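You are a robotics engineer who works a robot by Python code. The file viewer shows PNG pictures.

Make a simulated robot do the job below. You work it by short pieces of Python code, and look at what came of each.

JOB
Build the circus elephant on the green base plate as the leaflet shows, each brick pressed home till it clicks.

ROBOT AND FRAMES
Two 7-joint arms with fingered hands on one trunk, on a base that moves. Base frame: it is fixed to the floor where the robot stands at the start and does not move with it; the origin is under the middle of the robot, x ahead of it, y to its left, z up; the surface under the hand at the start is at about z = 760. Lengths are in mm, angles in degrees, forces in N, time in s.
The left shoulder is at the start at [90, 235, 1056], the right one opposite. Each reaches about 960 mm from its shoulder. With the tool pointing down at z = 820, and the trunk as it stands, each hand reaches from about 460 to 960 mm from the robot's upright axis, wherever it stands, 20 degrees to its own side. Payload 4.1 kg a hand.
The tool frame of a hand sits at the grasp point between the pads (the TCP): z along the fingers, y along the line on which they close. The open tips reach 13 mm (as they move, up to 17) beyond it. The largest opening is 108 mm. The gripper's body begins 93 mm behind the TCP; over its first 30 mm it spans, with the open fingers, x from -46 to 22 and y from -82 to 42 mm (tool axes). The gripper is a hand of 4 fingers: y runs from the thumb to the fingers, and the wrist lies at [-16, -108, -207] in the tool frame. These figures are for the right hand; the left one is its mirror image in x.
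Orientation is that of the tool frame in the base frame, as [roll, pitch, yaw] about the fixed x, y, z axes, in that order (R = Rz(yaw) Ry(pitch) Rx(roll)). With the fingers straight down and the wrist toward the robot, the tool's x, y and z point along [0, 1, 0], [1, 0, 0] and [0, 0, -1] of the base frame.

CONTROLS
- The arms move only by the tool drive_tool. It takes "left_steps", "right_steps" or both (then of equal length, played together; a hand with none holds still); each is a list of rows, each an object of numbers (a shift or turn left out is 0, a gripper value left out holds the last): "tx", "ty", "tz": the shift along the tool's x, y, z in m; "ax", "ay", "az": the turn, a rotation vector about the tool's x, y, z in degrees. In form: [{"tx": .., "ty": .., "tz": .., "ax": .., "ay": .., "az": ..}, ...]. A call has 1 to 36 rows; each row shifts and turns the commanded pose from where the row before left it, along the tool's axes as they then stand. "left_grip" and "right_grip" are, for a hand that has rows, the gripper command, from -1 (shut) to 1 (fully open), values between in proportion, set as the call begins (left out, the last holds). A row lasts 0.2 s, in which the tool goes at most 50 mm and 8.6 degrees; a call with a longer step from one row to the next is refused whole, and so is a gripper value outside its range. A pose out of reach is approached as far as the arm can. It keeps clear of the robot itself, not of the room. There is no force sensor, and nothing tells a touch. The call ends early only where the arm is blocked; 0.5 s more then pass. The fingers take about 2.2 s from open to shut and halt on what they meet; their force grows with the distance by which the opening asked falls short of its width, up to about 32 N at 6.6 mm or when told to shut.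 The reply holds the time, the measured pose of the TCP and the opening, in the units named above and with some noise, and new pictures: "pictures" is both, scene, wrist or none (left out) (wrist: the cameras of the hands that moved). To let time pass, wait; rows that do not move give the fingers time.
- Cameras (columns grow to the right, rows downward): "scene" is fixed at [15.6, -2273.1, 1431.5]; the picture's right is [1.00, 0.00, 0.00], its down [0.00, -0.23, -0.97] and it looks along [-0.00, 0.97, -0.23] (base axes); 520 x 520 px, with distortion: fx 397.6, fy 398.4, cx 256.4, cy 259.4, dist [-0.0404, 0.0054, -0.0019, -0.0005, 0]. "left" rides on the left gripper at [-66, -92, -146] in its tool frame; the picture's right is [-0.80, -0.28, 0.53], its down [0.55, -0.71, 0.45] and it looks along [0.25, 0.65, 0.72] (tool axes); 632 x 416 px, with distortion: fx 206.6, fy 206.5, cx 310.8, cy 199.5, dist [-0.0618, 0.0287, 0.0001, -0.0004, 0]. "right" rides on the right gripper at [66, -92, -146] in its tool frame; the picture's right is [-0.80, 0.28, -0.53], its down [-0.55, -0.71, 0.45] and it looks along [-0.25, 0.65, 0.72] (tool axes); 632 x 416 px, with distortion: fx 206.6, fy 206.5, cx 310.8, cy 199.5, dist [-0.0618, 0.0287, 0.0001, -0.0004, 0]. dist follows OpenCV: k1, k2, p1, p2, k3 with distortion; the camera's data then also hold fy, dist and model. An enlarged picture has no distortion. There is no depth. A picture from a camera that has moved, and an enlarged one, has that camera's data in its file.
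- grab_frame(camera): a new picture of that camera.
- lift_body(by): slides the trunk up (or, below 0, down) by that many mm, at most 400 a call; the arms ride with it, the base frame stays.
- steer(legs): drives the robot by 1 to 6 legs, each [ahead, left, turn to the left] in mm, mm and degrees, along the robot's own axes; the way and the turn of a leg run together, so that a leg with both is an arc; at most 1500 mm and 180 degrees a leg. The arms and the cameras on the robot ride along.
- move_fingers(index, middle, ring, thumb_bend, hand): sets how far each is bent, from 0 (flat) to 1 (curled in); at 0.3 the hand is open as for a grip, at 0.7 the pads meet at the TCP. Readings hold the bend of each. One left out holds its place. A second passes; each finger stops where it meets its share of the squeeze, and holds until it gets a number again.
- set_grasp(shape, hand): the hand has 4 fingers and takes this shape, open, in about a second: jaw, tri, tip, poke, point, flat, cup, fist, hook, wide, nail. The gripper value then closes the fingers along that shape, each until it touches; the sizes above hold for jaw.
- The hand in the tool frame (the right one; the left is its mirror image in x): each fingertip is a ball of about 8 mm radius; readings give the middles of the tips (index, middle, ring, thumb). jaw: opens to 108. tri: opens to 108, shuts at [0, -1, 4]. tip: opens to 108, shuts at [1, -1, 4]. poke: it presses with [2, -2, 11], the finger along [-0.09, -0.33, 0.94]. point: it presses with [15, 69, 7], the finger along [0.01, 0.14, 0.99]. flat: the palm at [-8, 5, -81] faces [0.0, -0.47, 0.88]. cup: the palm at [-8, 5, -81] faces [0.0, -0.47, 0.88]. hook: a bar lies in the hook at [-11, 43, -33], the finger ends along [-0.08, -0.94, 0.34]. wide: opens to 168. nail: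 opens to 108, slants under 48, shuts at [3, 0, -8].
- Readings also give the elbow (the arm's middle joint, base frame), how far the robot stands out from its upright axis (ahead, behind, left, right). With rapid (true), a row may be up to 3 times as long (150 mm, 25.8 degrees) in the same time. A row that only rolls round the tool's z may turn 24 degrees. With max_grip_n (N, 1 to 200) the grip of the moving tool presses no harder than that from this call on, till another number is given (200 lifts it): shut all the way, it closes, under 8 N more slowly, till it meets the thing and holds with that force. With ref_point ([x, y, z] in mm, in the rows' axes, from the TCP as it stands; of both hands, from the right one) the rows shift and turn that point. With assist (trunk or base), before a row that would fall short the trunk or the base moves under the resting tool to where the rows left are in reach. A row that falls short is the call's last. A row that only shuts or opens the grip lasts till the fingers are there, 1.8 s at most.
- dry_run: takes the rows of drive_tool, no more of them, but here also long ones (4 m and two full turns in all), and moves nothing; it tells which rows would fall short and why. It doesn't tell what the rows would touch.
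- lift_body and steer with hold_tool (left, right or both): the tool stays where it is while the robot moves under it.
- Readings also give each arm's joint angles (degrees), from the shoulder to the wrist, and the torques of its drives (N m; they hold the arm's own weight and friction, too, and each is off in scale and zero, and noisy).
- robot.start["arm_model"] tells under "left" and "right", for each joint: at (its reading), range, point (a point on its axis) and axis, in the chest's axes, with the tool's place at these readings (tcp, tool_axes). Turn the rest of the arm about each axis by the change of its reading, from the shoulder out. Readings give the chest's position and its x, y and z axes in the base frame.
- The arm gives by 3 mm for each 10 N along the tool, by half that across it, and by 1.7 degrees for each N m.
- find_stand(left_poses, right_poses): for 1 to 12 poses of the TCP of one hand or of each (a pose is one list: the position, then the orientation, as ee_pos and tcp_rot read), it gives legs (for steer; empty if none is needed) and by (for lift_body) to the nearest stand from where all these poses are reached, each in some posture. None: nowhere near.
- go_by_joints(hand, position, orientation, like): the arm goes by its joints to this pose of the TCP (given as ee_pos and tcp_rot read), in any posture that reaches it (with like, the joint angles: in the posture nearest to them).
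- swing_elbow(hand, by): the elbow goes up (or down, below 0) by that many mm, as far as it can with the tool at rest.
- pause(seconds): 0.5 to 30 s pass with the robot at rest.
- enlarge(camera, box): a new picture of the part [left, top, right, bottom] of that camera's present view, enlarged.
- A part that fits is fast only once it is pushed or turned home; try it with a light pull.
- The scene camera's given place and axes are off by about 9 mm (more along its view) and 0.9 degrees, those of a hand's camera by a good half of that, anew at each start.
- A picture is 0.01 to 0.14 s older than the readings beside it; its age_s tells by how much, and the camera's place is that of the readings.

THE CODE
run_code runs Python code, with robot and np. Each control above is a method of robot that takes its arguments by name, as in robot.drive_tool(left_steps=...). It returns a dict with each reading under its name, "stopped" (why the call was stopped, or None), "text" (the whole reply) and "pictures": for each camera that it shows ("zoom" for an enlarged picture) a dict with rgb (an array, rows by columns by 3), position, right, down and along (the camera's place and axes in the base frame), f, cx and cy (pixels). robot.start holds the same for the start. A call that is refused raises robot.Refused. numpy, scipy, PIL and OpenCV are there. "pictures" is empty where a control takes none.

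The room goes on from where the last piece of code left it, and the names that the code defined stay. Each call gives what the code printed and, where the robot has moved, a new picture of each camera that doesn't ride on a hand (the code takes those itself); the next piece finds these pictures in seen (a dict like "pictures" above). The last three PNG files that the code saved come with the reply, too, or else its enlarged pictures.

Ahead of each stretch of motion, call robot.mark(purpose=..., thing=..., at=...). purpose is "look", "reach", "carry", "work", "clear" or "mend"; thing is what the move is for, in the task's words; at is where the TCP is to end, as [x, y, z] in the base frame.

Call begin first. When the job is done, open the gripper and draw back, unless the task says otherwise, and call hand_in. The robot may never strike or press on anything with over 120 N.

Request:
begin()

```text
The code runs in /workdir/runs/start0.
t: 0.0
left_ee_pos: [619.6, 264.7, 1050.3]
left_tcp_rot: [-180.0, -0.1, 90.0]
left_width: 107.5
left_shape: jaw
left_bend: [0.3, 0.3, 0.3, 0.3]
left_fingertips: [[-9.1, 60.8, 3.6], [10.3, 62.4, 4.0], [28.0, 62.3, -0.7], [7.4, -61.1, 1.8]]
left_joint angles: [64.3, 62.6, -25.4, 121.0, 68.2, -105.3, 58.3]
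left_joint torques: [20.77, 6.37, 6.3, -2.2, -1.24, 0.55, 0.23]
left_elbow: [352.1, 516.9, 1040.1]
right_ee_pos: [540.0, -152.8, 1020.7]
right_tcp_rot: [180.0, -0.1, 90.0]
right_width: 107.6
right_shape: jaw
right_bend: [0.3, 0.3, 0.3, 0.3]
right_fingertips: [[9.1, 61.7, 3.8], [-10.7, 61.9, 4.1], [-27.6, 61.8, 0.2], [-7.2, -60.4, 2.2]]
right_joint angles: [85.4, 61.2, -45.7, 115.2, -105.9, 100.4, -112.8]
right_joint torques: [22.58, 5.58, 10.6, -0.5, -0.08, -0.43, 0.06]
right_elbow: [383.8, -475.0, 1136.7]
trunk travel left (down, up): [-550.0, 390.0]
robot x, y, heading: [1.2, 3.4, 0.0]
stands out: [701.0, 289.0, 586.0, 560.0]
chest position: [4.2, -9.5, 1045.2]
chest axes: [[1.0, 0.0, -0.004], [0.0, 1.0, 0.0098], [0.004, -0.0098, 0.9999]]
at 0 s; pictures: scene
```

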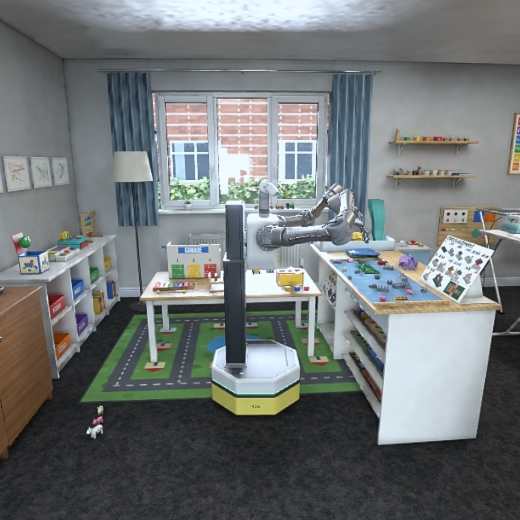

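```python
from PIL import Image
import cv2, json
def save(p,name,scale=1):
    im=Image.fromarray(np.asarray(p['rgb']).astype(np.uint8))
    if scale!=1: im=im.resize((int(im.width*scale),int(im.height*scale)),Image.LANCZOS)
    im.save(name)
print(robot.start.keys())
L=robot.grab_frame(camera='left');R=robot.grab_frame(camera='right')
print(L['text'])
for k,r in (('left',L),('right',R)):
    p=r['pictures'][k]; print({a:b for a,b in p.items() if a!='rgb'}); save(p,k+'.png',2)
z=robot.enlarge(camera='scene',box=[320,200,510,330]); save(z['pictures']['zoom'],'z.png'); print(z['pictures']['zoom']['rgb'].shape)
print(json.dumps(robot.start['arm_model'],default=str))
```

```text
dict_keys(['stopped', 'text', 't', 'left_ee_pos', 'left_tcp_rot', 'left_width', 'left_shape', 'left_bend', 'left_fingertips', 'left_joint angles', 'left_joint torques', 'left_elbow', 'right_ee_pos', 'right_tcp_rot', 'right_width', 'right_shape', 'right_bend', 'right_fingertips', 'right_joint angles', 'right_joint torques', 'right_elbow', 'trunk travel left (down, up)', 'robot x, y, heading', 'stands out', 'chest position', 'chest axes', 'pictures', 'arm_model'])
taken
{'position': array([ 527.3,  199. , 1195.2]), 'right': array([-0.283 , -0.7964, -0.5345]), 'down': array([-0.7053,  0.5504, -0.4467]), 'along': array([ 0.65  ,  0.2505, -0.7174]), 'f': 206.6, 'cx': 310.8, 'cy': 199.5, 'fy': 206.5, 'dist': array([-0.0618,  0.0287,  0.0001, -0.0004,  0.    ]), 'model': 'radial', 'age_s': 0.039}
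{'position': array([ 449. ,  -88.3, 1165.5]), 'right': array([ 0.2833, -0.7974,  0.5328]), 'down': array([-0.7043, -0.5501, -0.4487]), 'along': array([ 0.6509, -0.2481, -0.7175]), 'f': 206.6, 'cx': 310.8, 'cy': 199.5, 'fy': 206.5, 'dist': array([-0.0618,  0.0287,  0.0001, -0.0004,  0.    ]), 'model': 'radial', 'age_s': 0.043}
(520, 520, 3)
{"left": {"at": [64.31, 62.57, -25.43, 121.03, 68.24, -105.29, 58.29], "range": [[-66.0, 170.0], [-23.0, 147.0], [-147.0, 147.0], [2.0, 144.0], [-164.0, 164.0], [-115.0, 115.0], [-172.0, 172.0]], "point": [[65.8, 175.9, -2.6], [85.4, 245.9, 8.5], [158.1, 334.3, -1.3], [348.8, 525.2, -6.2], [402.4, 452.4, 56.9], [501.0, 305.2, 209.4], [534.4, 304.4, 165.7]], "axis": [[0.0012, -0.9582, -0.2861], [0.43, -0.2579, 0.8652], [-0.6333, -0.7692, 0.0855], [0.3965, -0.4174, -0.8177], [-0.2431, 0.8112, -0.5319], [-0.6753, -0.5352, -0.5076], [-0.6076, 0.0136, 0.7941]], "slides": [false, false, false, false, false, false, false], "tcp": [610.7, 285.4, 3.5], "tool_axes": [[-0.0007, 0.9998, -0.0177], [1.0, 0.0009, 0.0073], [0.0073, -0.0177, -0.9998]]}, "right": {"at": [85.39, 61.19, -45.71, 115.18, -105.86, 100.4, -112.82], "range": [[-66.0, 170.0], [-23.0, 147.0], [-147.0, 147.0], [2.0, 144.0], [-164.0, 164.0], [-115.0, 115.0], [-172.0, 172.0]], "point": [[65.8, -155.4, 0.6], [87.4, -222.9, 20.5], [169.7, -300.9, 38.8], [379.0, -461.2, 96.4], [427.2, -374.8, 145.0], [422.9, -145.1, 188.2], [456.4, -146.0, 144.6]], "axis": [[-0.0012, -0.9524, 0.3049], [-0.0766, -0.3039, -0.9496], [0.7164, -0.6792, 0.1596], [-0.4294, -0.2489, 0.8681], [0.1929, 0.9138, 0.3575], [-0.7313, 0.3768, -0.5685], [0.6086, -0.0157, -0.7933]], "slides": [false, false, false, false, false, false, false], "tcp": [532.9, -133.0, -18.1], "tool_axes": [[0.0002, 0.9998, -0.0196], [1.0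, 0.0, 0.0085], [0.0085, -0.0196, -0.9998]]}}
at 0 s; pictures: left.png, right.png, z.png
```

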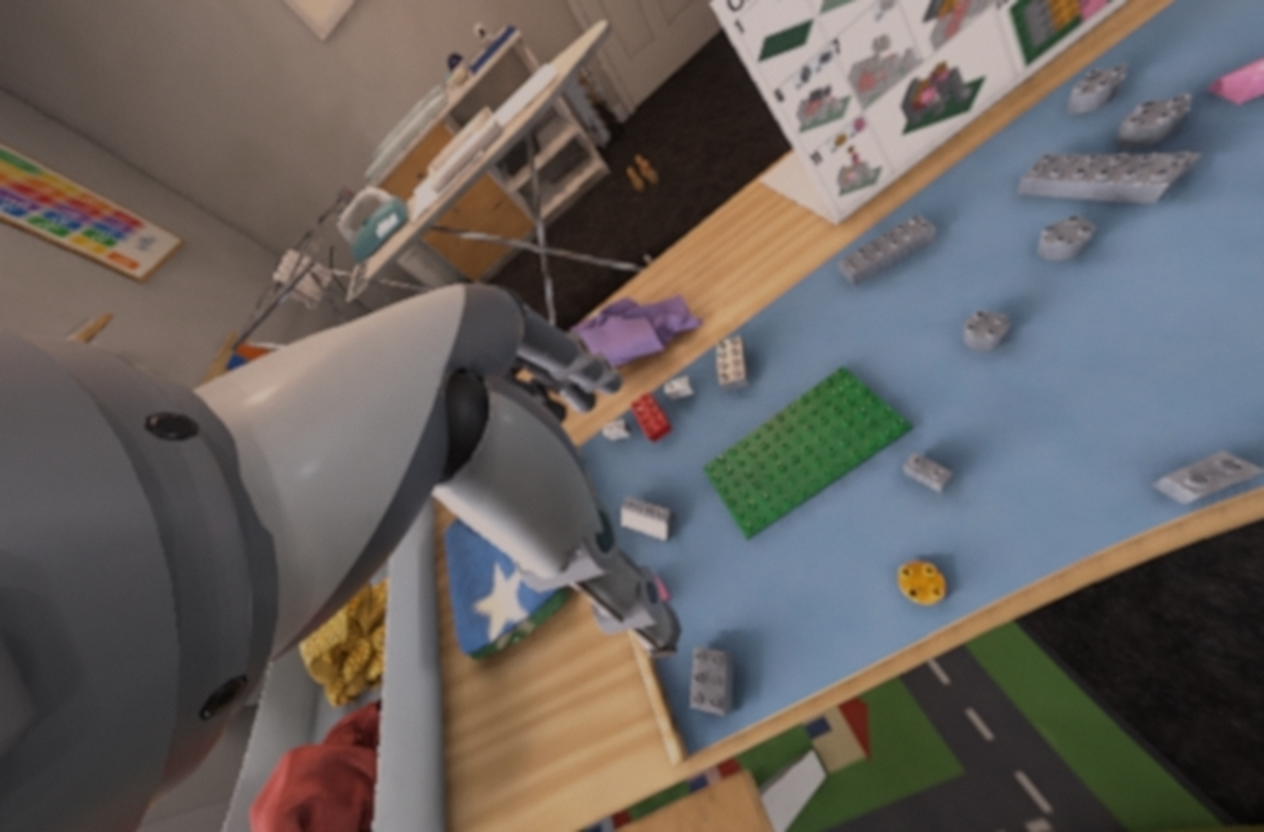

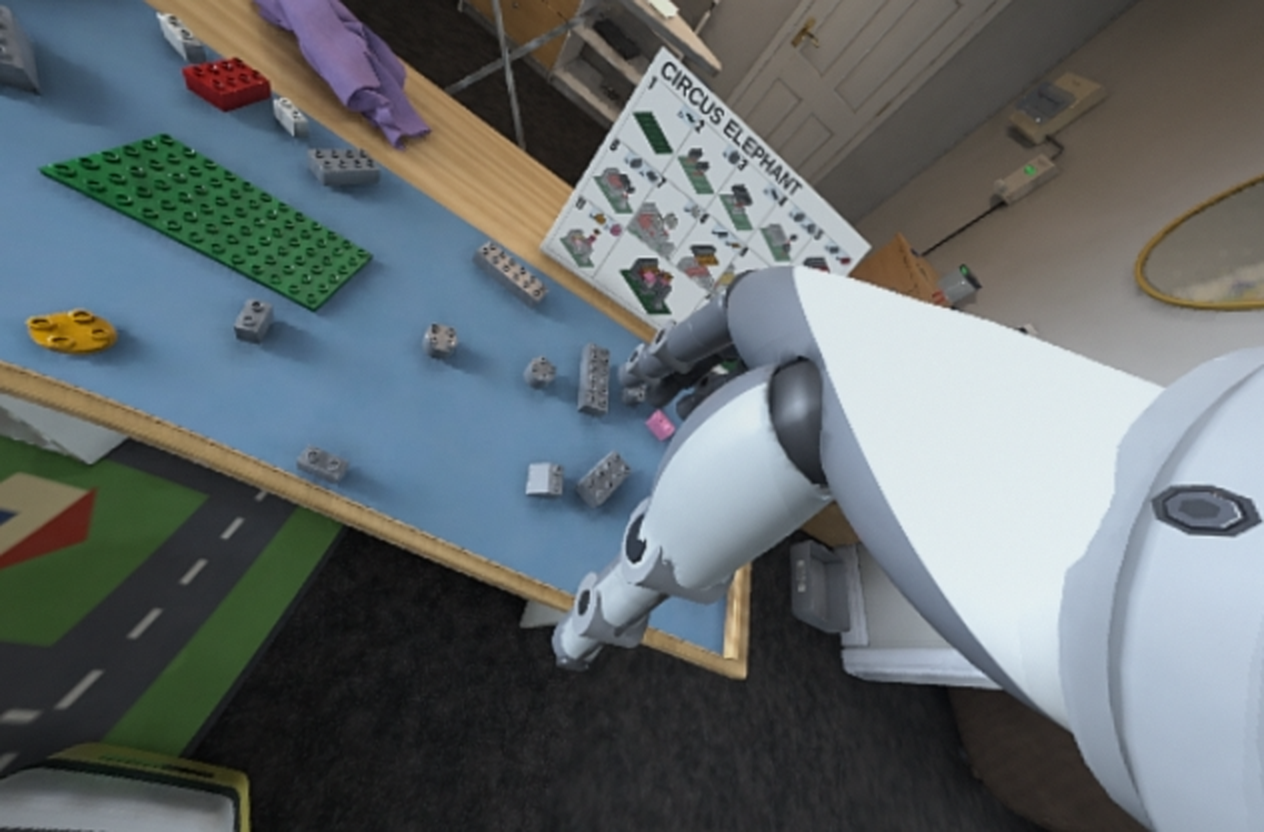

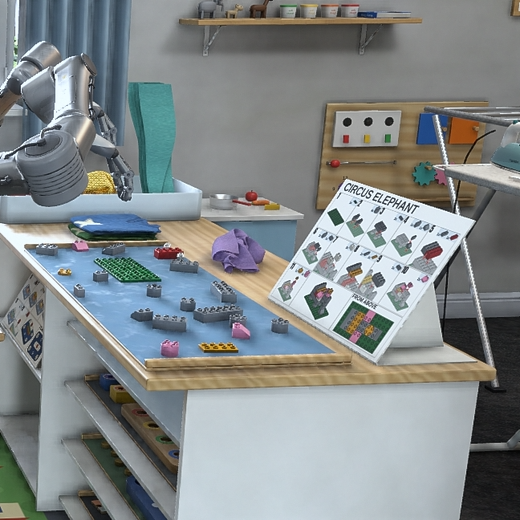

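```python
def zoom(cam,box,name=None,scale=1):
    r=robot.enlarge(camera=cam,box=[int(b) for b in box]); p=r['pictures']['zoom']
    if name: save(p,name,scale)
    return p
p=zoom('scene',[414,228,500,314],'a.png',2); print({a:b for a,b in p.items() if a!='rgb'},p['rgb'].shape)
p=zoom('right',[265,20,440,170],'b.png',2); print({a:b for a,b in p.items() if a!='rgb'},p['rgb'].shape)
p=zoom('left',[350,0,570,120],'c.png',2); print({a:b for a,b in p.items() if a!='rgb'},p['rgb'].shape)
```

```text
{'position': array([   15.6, -2273.1,  1431.5]), 'right': array([1.    , 0.0024, 0.    ]), 'down': array([ 6.000e-04, -2.293e-01, -9.734e-01]), 'along': array([-0.0024,  0.9734, -0.2293]), 'f': 2319.1, 'cx': -925.7, 'cy': 189.2, 'age_s': 0.107} (520, 520, 3)
{'position': array([ 449. ,  -88.3, 1165.5]), 'right': array([ 0.2833, -0.7974,  0.5328]), 'down': array([-0.7043, -0.5501, -0.4487]), 'along': array([ 0.6509, -0.2481, -0.7175]), 'f': 548.8, 'cx': 200.9, 'cy': 493.5, 'age_s': 0.043} (415, 632, 3)
{'position': array([ 527.3,  199. , 1195.2]), 'right': array([-0.283 , -0.7964, -0.5345]), 'down': array([-0.7053,  0.5504, -0.4467]), 'along': array([ 0.65  ,  0.2505, -0.7174]), 'f': 580.5, 'cx': -111.6, 'cy': 610.6, 'age_s': 0.039} (415, 632, 3)
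at 0 s; pictures: a.png, b.png, c.png
```

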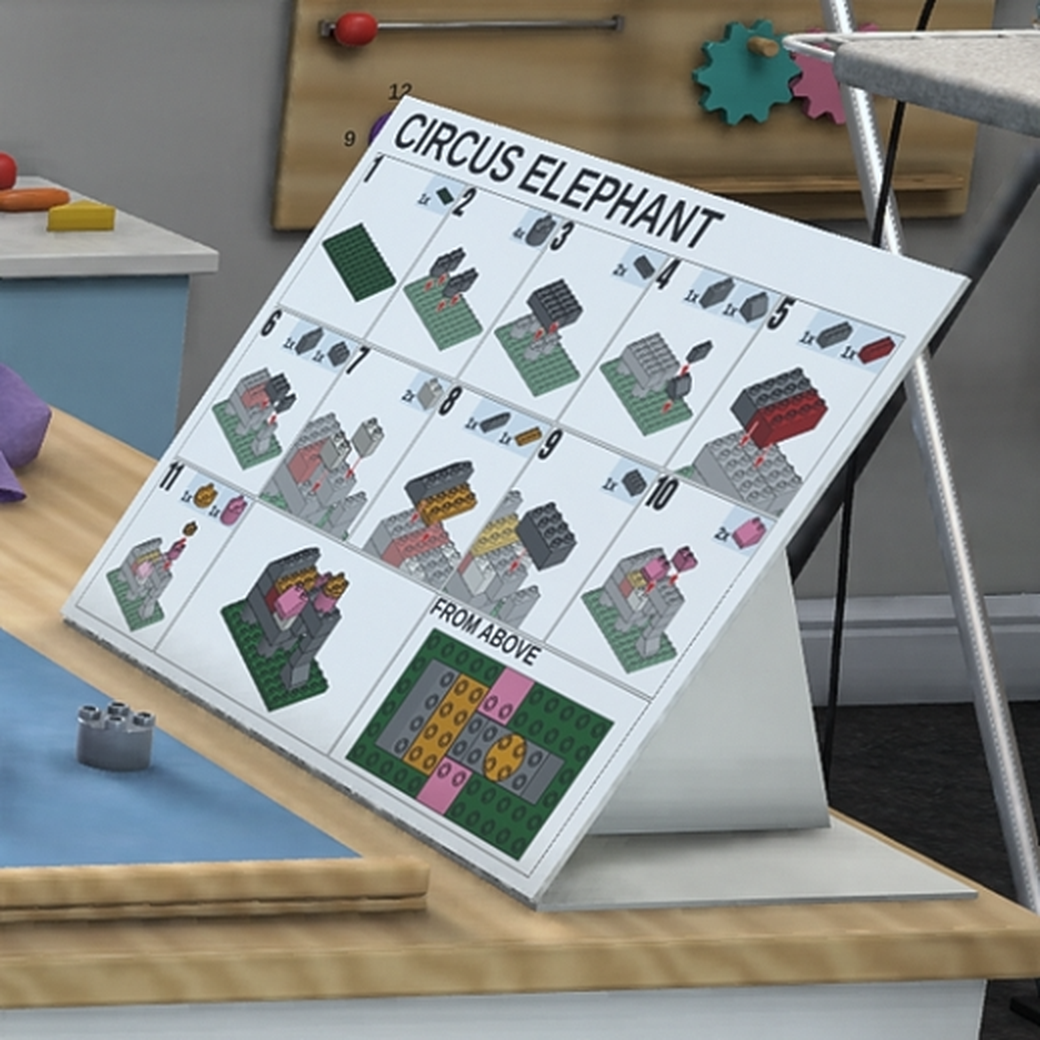

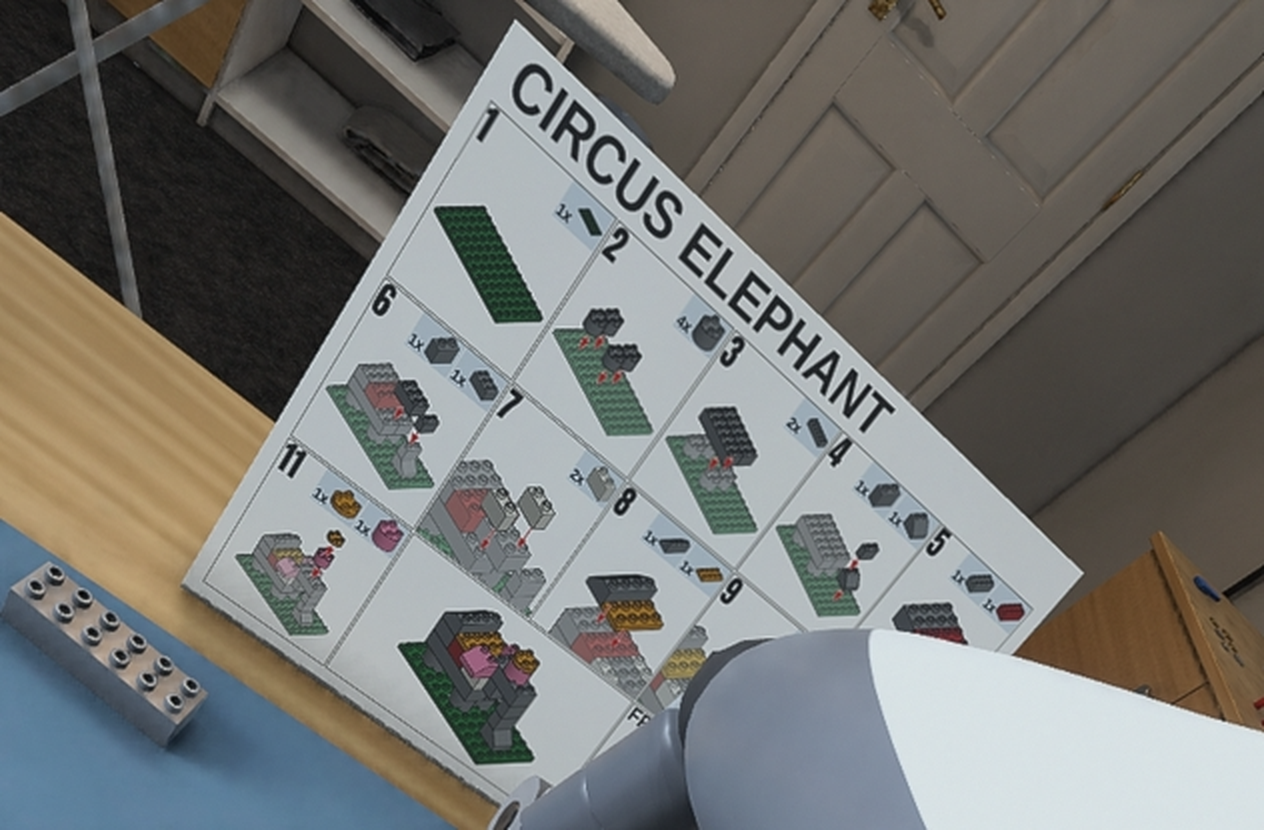

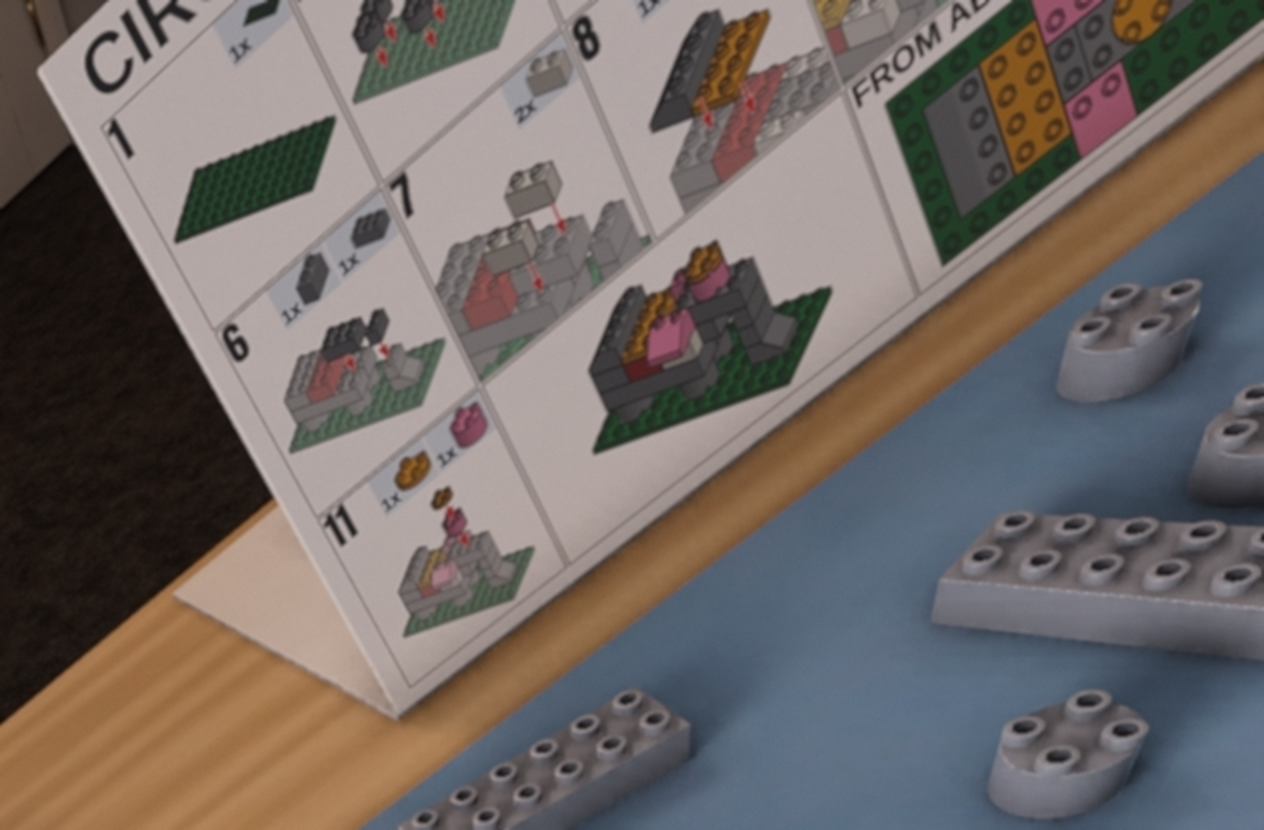

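```python
def ray(p,u,v):
    if 'dist' in p and p.get('dist') is not None:
        K=np.array([[p['f'],0,p['cx']],[0,p.get('fy',p['f']),p['cy']],[0,0,1]])
        x,y=cv2.undistortPoints(np.array([[[u,v]]],float),K,np.array(p['dist']))[0,0]
    else:
        x,y=(u-p['cx'])/p['f'],(v-p['cy'])/p['f']
    d=x*p['right']+y*p['down']+p['along']
    return d/np.linalg.norm(d)
def proj(p,P):
    P=np.asarray(P,float); d=P-p['position']
    x=d@p['right'];y=d@p['down'];z=d@p['along']
    x=x/z;y=y/z
    if 'dist' in p and p.get('dist') is not None:
        k1,k2,p1,p2,k3=p['dist'];r2=x*x+y*y;f=1+k1*r2+k2*r2*r2+k3*r2**3
        x,y=x*f+2*p1*x*y+p2*(r2+2*x*x),y*f+p1*(r2+2*y*y)+2*p2*x*y
    return np.stack([p['f']*x+p['cx'],p.get('fy',p['f'])*y+p['cy']],-1)
def onz(p,u,v,z):
    d=ray(p,u,v); return p['position']+d*(z-p['position'][2])/d[2]
def tri(obs):
    A=np.zeros((3,3));b=np.zeros(3)
    for p,u,v in obs:
        d=ray(p,u,v);M=np.eye(3)-np.outer(d,d);A+=M;b+=M@p['position']
    X=np.linalg.solve(A,b)
    return X,[np.linalg.norm(np.cross(X-p['position'],ray(p,u,v))) for p,u,v in obs]
ps=zoom('scene',[414,228,500,314]);pr=zoom('right',[265,20,440,170]);pl=zoom('left',[350,0,570,120])
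print(tri([(ps,405/2,96/2),(pr,515/2,20/2),(pl,40/2,72/2)]))
print(tri([(ps,62/2,614/2),(pr,182/2,585/2),(pl,399/2,714/2)]))
print(tri([(ps,968/2,278/2),(pr,1083/2,572/2)]))
src=np.float32([[405,96],[968,278],[535,899],[62,614]])/2
W,H=1680,1190
Hm=cv2.getPerspectiveTransform(src,np.float32([[0,0],[W,0],[W,H],[0,H]]))
acc=0
for i in range(6):
    q=zoom('scene',[414,228,500,314]); acc=acc+cv2.warpPerspective(q['rgb'].astype(np.float32),Hm,(W,H),flags=cv2.INTER_CUBIC)/6
Image.fromarray(acc.clip(0,255).astype(np.uint8)).save('a.png')
```

```text
(array([1115.88425754,  -13.21516442, 1028.88005533]), [np.float64(15.250737814239171), np.float64(4.018219043965299), np.float64(15.155388304032021)])
(array([964.40487069, -22.36536595, 770.83388239]), [np.float64(13.438116532587106), np.float64(4.123571939735198), np.float64(9.891286619443353)])
(array([1152.36322258, -431.30210611, 1033.02501304]), [np.float64(7.160243835070625), np.float64(7.160243835070572)])
at 0 s; pictures: a.png
```

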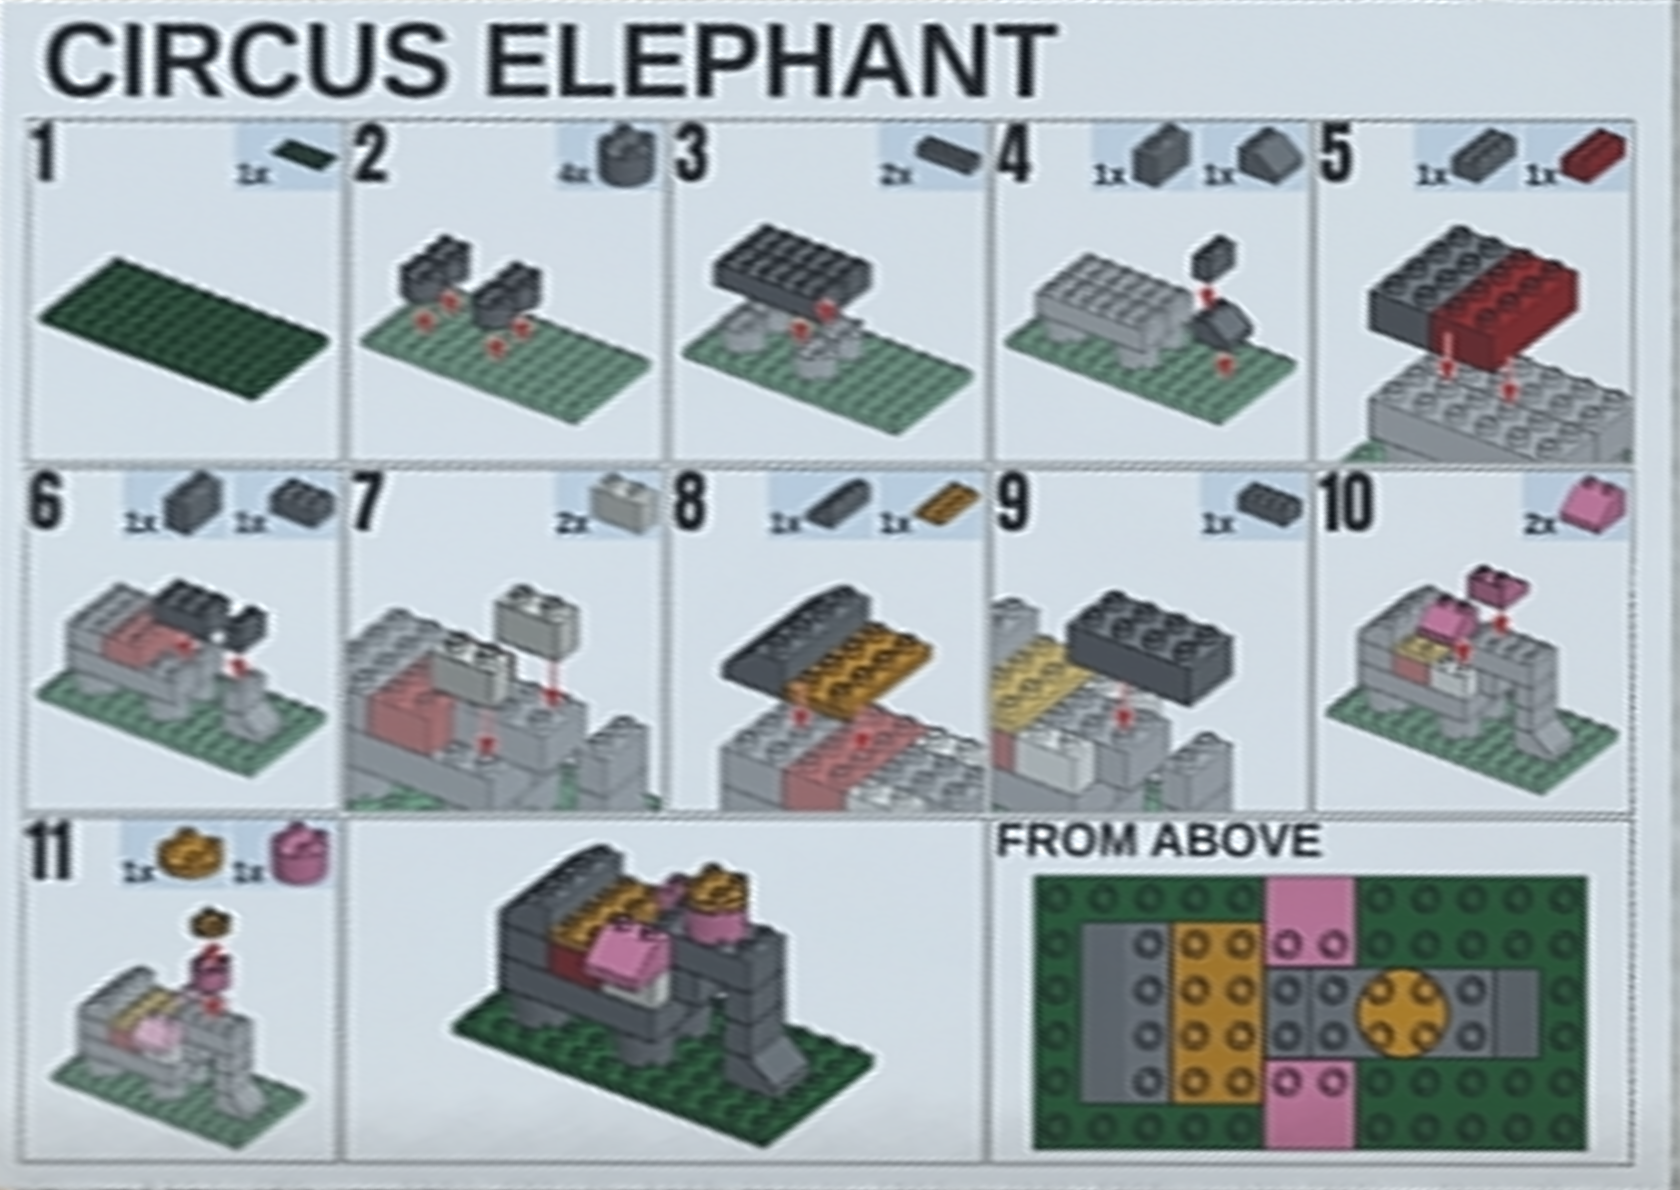

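```python
def mosaic(cam,pts3,full,tile=(100,66),n=1):
    """pts3: HxWx3 world points; sample them from 6x enlargements of cam"""
    Hh,Ww=pts3.shape[:2]
    uv=proj(full,pts3.reshape(-1,3)).reshape(Hh,Ww,2)
    dep=(pts3-full['position'])@full['along']
    h,w=full['rgb'].shape[:2]
    ok=(dep>0)&(uv[...,0]>=0)&(uv[...,0]<w)&(uv[...,1]>=0)&(uv[...,1]<h)
    out=np.zeros((Hh,Ww,3),np.float32);wt=np.zeros((Hh,Ww),np.float32)
    if not ok.any(): return out
    u0,v0=uv[ok].min(0);u1,v1=uv[ok].max(0)
    tw,th=tile
    for a in np.arange(u0-3,u1,tw*0.85):
        for b in np.arange(v0-3,v1,th*0.85):
            a_=min(max(a,0),w-tw);b_=min(max(b,0),h-th)
            m=ok&(uv[...,0]>=a_)&(uv[...,0]<a_+tw)&(uv[...,1]>=b_)&(uv[...,1]<b_+th)
            if m.sum()<20: continue
            for k in range(n):
                q=zoom(cam,[a_,b_,a_+tw,b_+th])
                U=proj(q,pts3.reshape(-1,3)).reshape(Hh,Ww,2).astype(np.float32)
                qh,qw=q['rgb'].shape[:2]
                ww=np.clip(np.minimum(np.minimum(U[...,0],qw-1-U[...,0]),np.minimum(U[...,1],qh-1-U[...,1]))/20,0,1)*(dep>0)
                out+=cv2.remap(q['rgb'].astype(np.float32),U[...,0],U[...,1],cv2.INTER_CUBIC)*ww[...,None];wt+=ww
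    return (out/np.maximum(wt,1e-6)[...,None]).clip(0,255)
Lp=L['pictures']['left'];Rp=R['pictures']['right']
# leaflet plane as seen by right camera
TL=np.array([1116,-13,1029.]);TR=np.array([1152,-431,1033.]);BL=np.array([964,-22,771.])
def snap(p,u,v,X):
    d=ray(p,u,v);return p['position']+d*((X-p['position'])@d)
TLr=snap(pr,515/2,20/2,TL);TRr=snap(pr,1083/2,572/2,TR);BLr=snap(pr,182/2,585/2,BL)
W,H=2100,1485
gx,gy=np.meshgrid(np.linspace(0,1,W),np.linspace(0,1,H))
pts=TLr+gx[...,None]*(TRr-TLr)+gy[...,None]*(BLr-TLr)
mR=mosaic('right',pts,Rp,n=2)
Image.fromarray(mR[120:1050,:1300].astype(np.uint8)).save('a.png')
Image.fromarray(mR[120:1050,1200:].astype(np.uint8)).save('b.png')
Image.fromarray(mR[1000:,:1300].astype(np.uint8)).save('c.png')
```

```text
at 0 s; pictures: a.png, b.png, c.png
```

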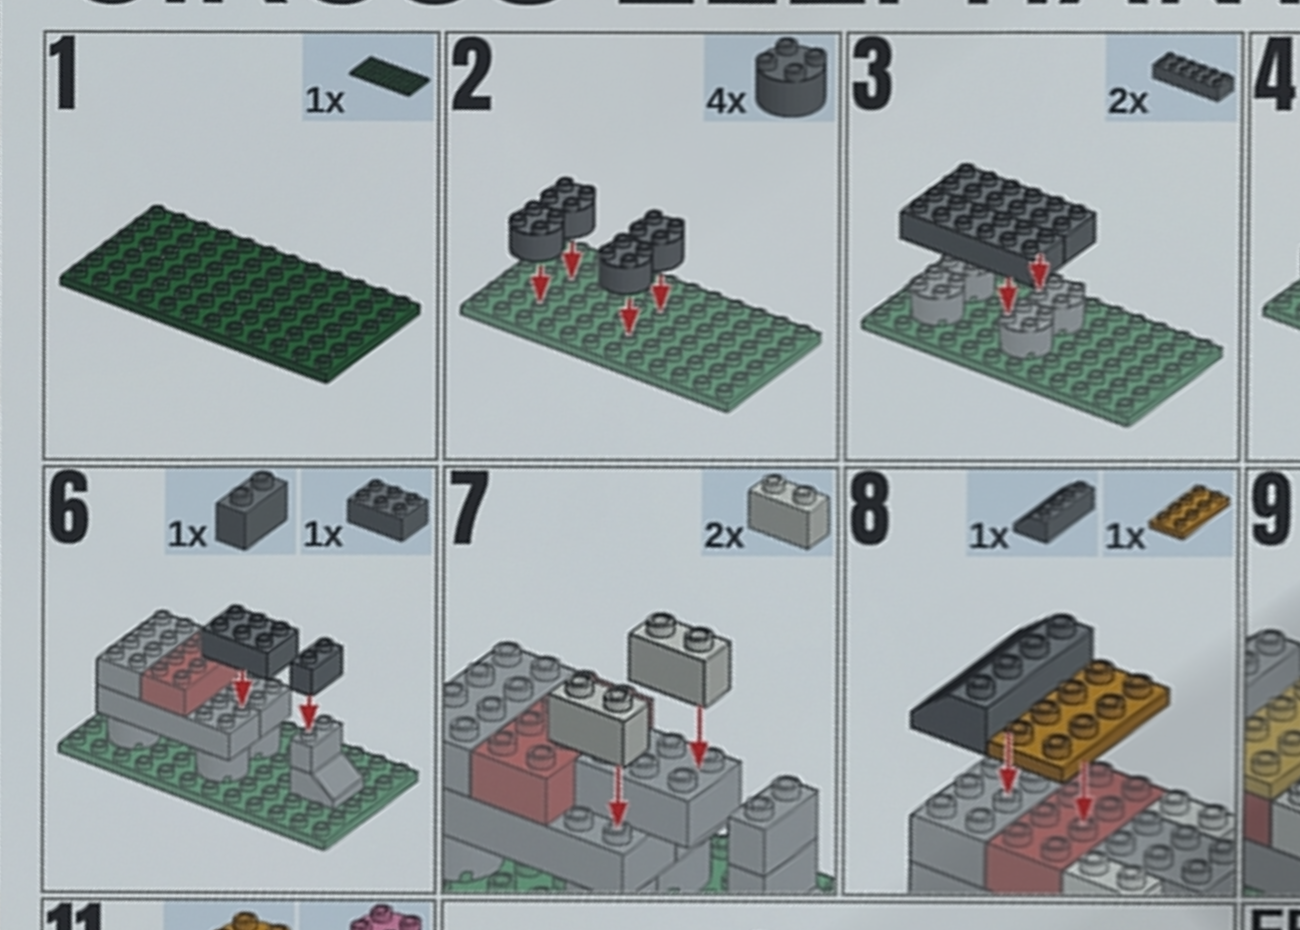

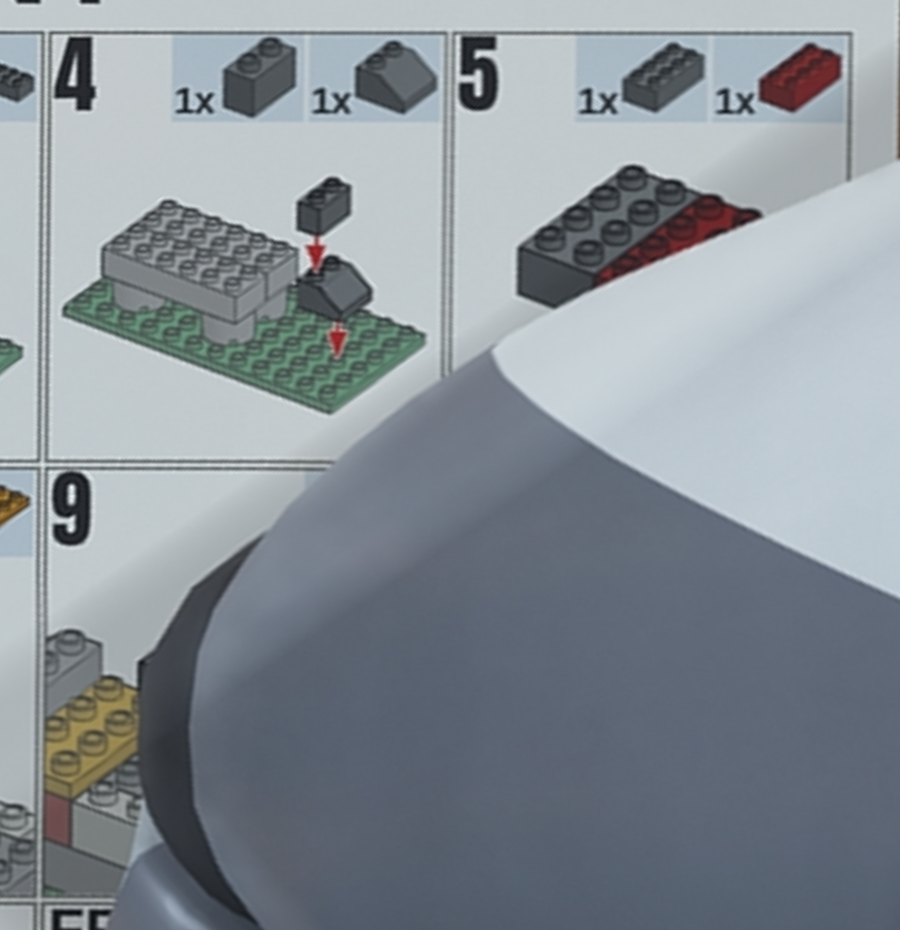

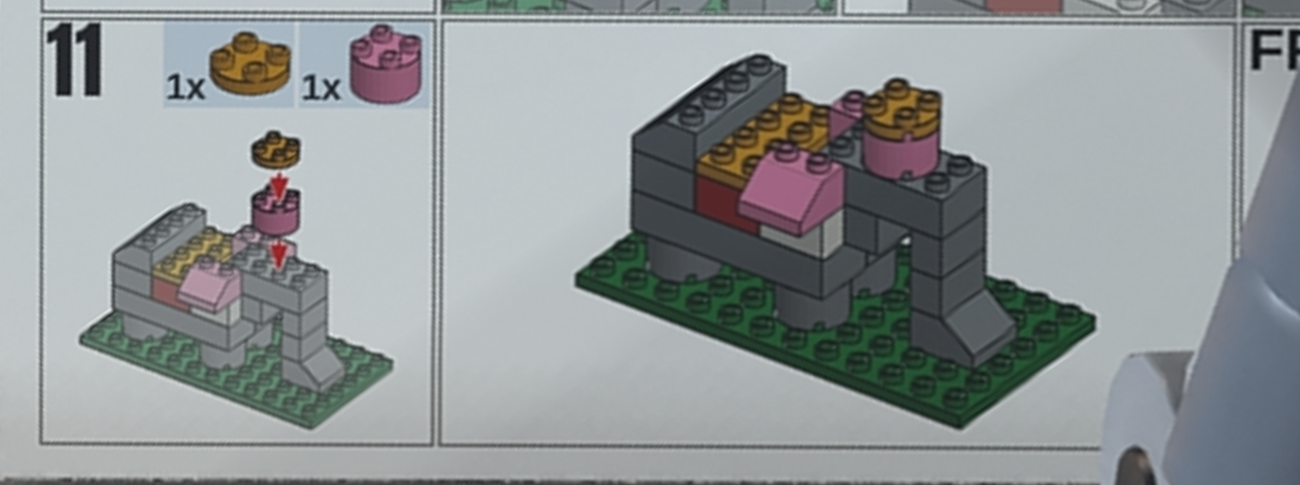

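```python
def topgrid(x0,x1,y0,y1,z,s):
    # picture: up = +x, left = +y
    xs=np.arange(x1,x0,-1/s);ys=np.arange(y1,y0,-1/s)
    X,Y=np.meshgrid(xs,ys,indexing='ij')
    return np.stack([X,Y,np.full_like(X,z)],-1)
def gridlines(img,x1,y1,s,step=50):
    img=np.ascontiguousarray(img.astype(np.uint8));h,w=img.shape[:2]
    for x in range(int(x1//step*step),int(x1-h/s),-step):
        r=int((x1-x)*s);cv2.line(img,(0,r),(12,r),(255,255,0),1);cv2.putText(img,str(x),(14,r+4),0,0.4,(255,255,0),1)
        for y in range(int(y1//step*step),int(y1-w/s),-step):
            c=int((y1-y)*s);cv2.drawMarker(img,(c,r),(255,255,0),cv2.MARKER_CROSS,5,1)
    for y in range(int(y1//step*step),int(y1-w/s),-step):
        c=int((y1-y)*s);cv2.line(img,(c,0),(c,12),(255,255,0),1);cv2.putText(img,str(y),(c-12,24),0,0.4,(255,255,0),1)
    return img
G=topgrid(450,1020,-600,560,775,1.6)
tR=mosaic('right',G,Rp,tile=(150,99));tL=mosaic('left',G,Lp,tile=(150,99))
Image.fromarray(gridlines(tR,1020,560,1.6)).save('a.png');Image.fromarray(gridlines(tL,1020,560,1.6)).save('b.png')
p=zoom('scene',[322,250,452,320],'c.png',2)
```

```text
at 0 s; pictures: a.png, b.png, c.png
```

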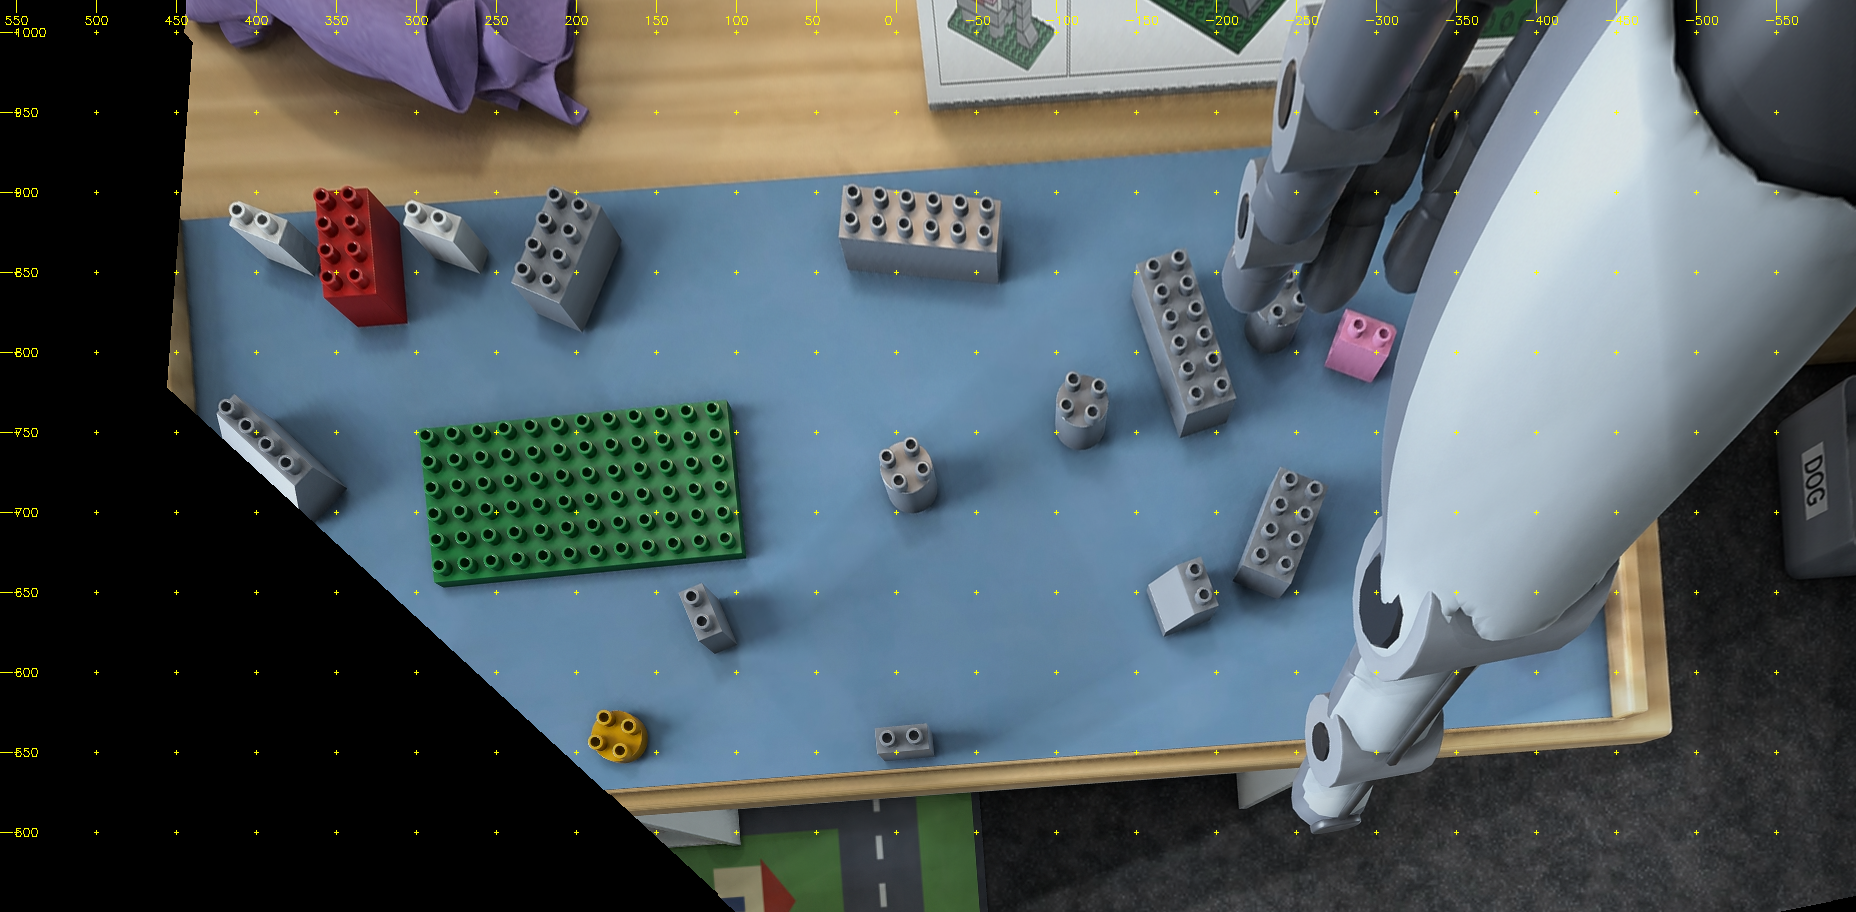

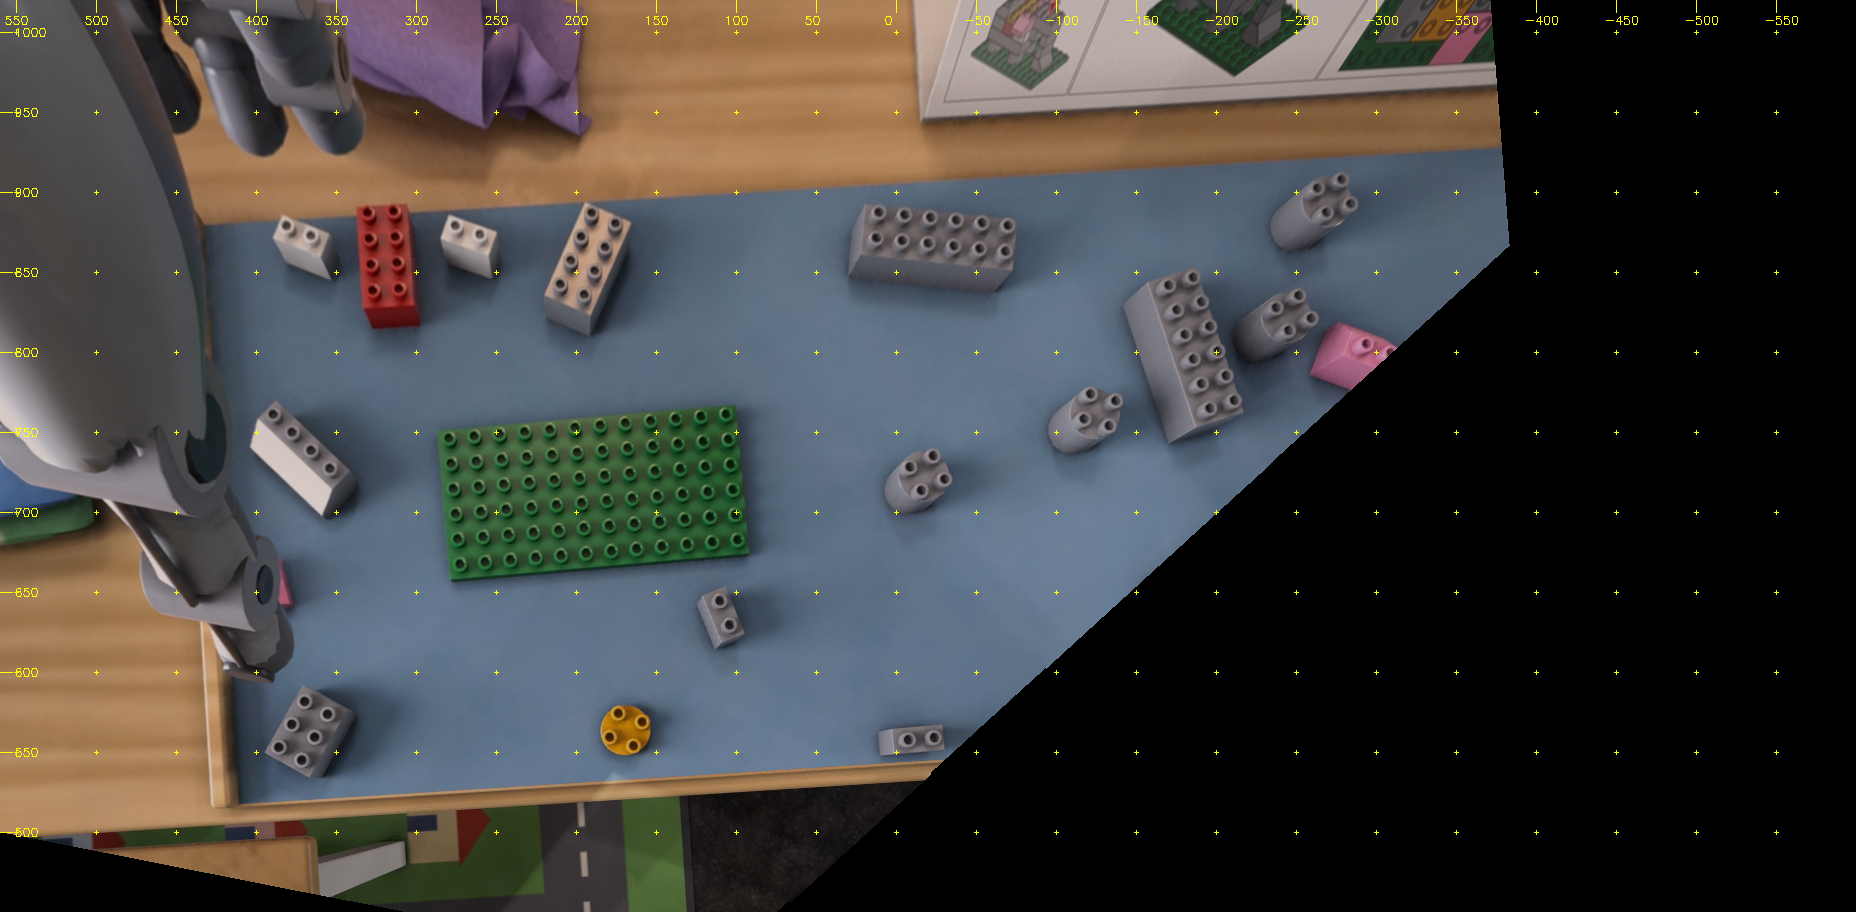

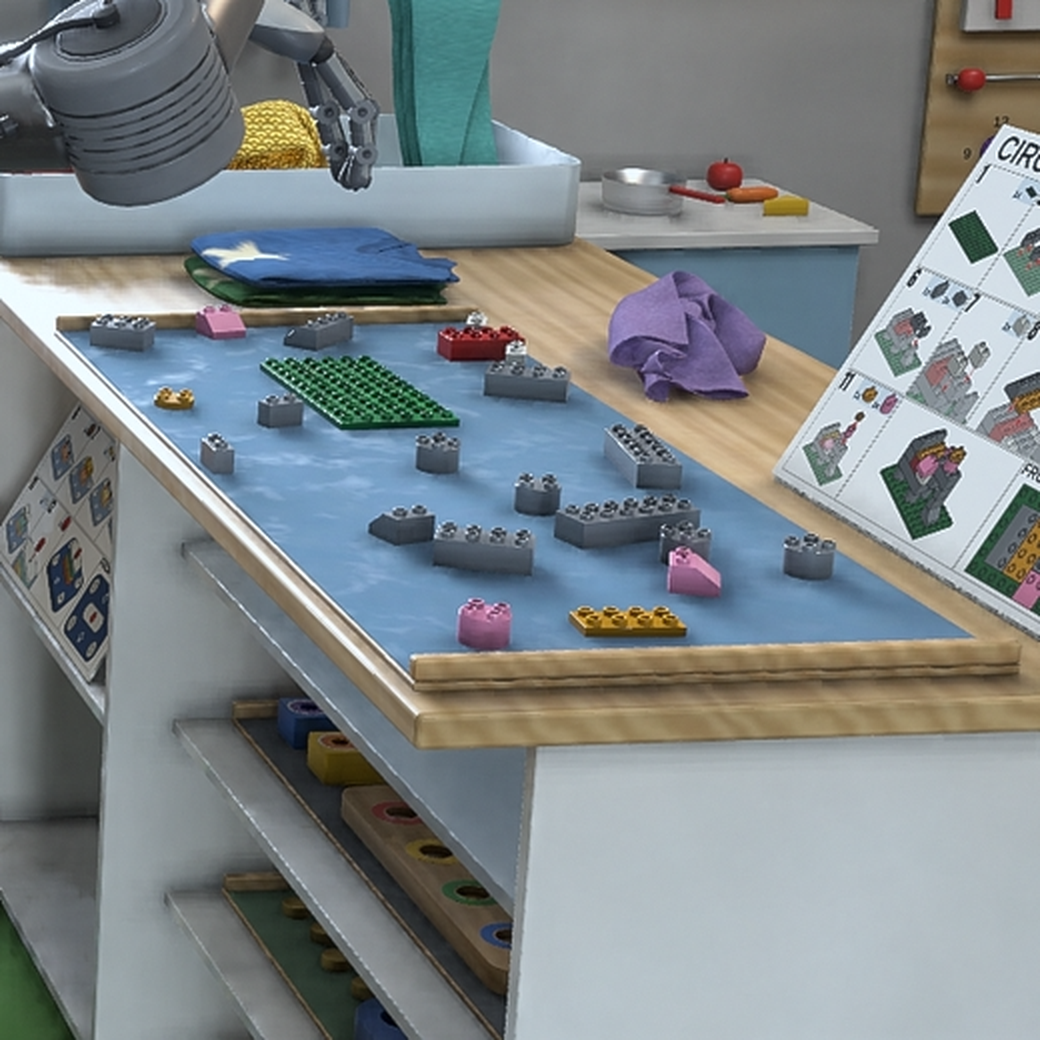

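```python
def zoom_at(cam,full,X,half=(50,33),name=None,scale=1):
    u,v=proj(full,X);h,w=full['rgb'].shape[:2]
    a=min(max(u-half[0],0),w-2*half[0]);b=min(max(v-half[1],0),h-2*half[1])
    return zoom(cam,[a,b,a+2*half[0],b+2*half[1]],name,scale)
p1=zoom_at('right',Rp,[715,130,778],name='a.png',scale=2)
p2=zoom_at('right',Rp,[690,-200,785],name='b.png',scale=2)
p3=zoom_at('right',Rp,[565,165,780],name='c.png',scale=2)
for p in (p1,p2,p3): print(p['f'],p['rgb'].shape)
import time, os; print(os.cpu_count())
```

```text
1241.0 (415, 632, 3)
1285.8 (415, 632, 3)
1255.6 (415, 632, 3)
2
at 0 s; pictures: a.png, b.png, c.png
```

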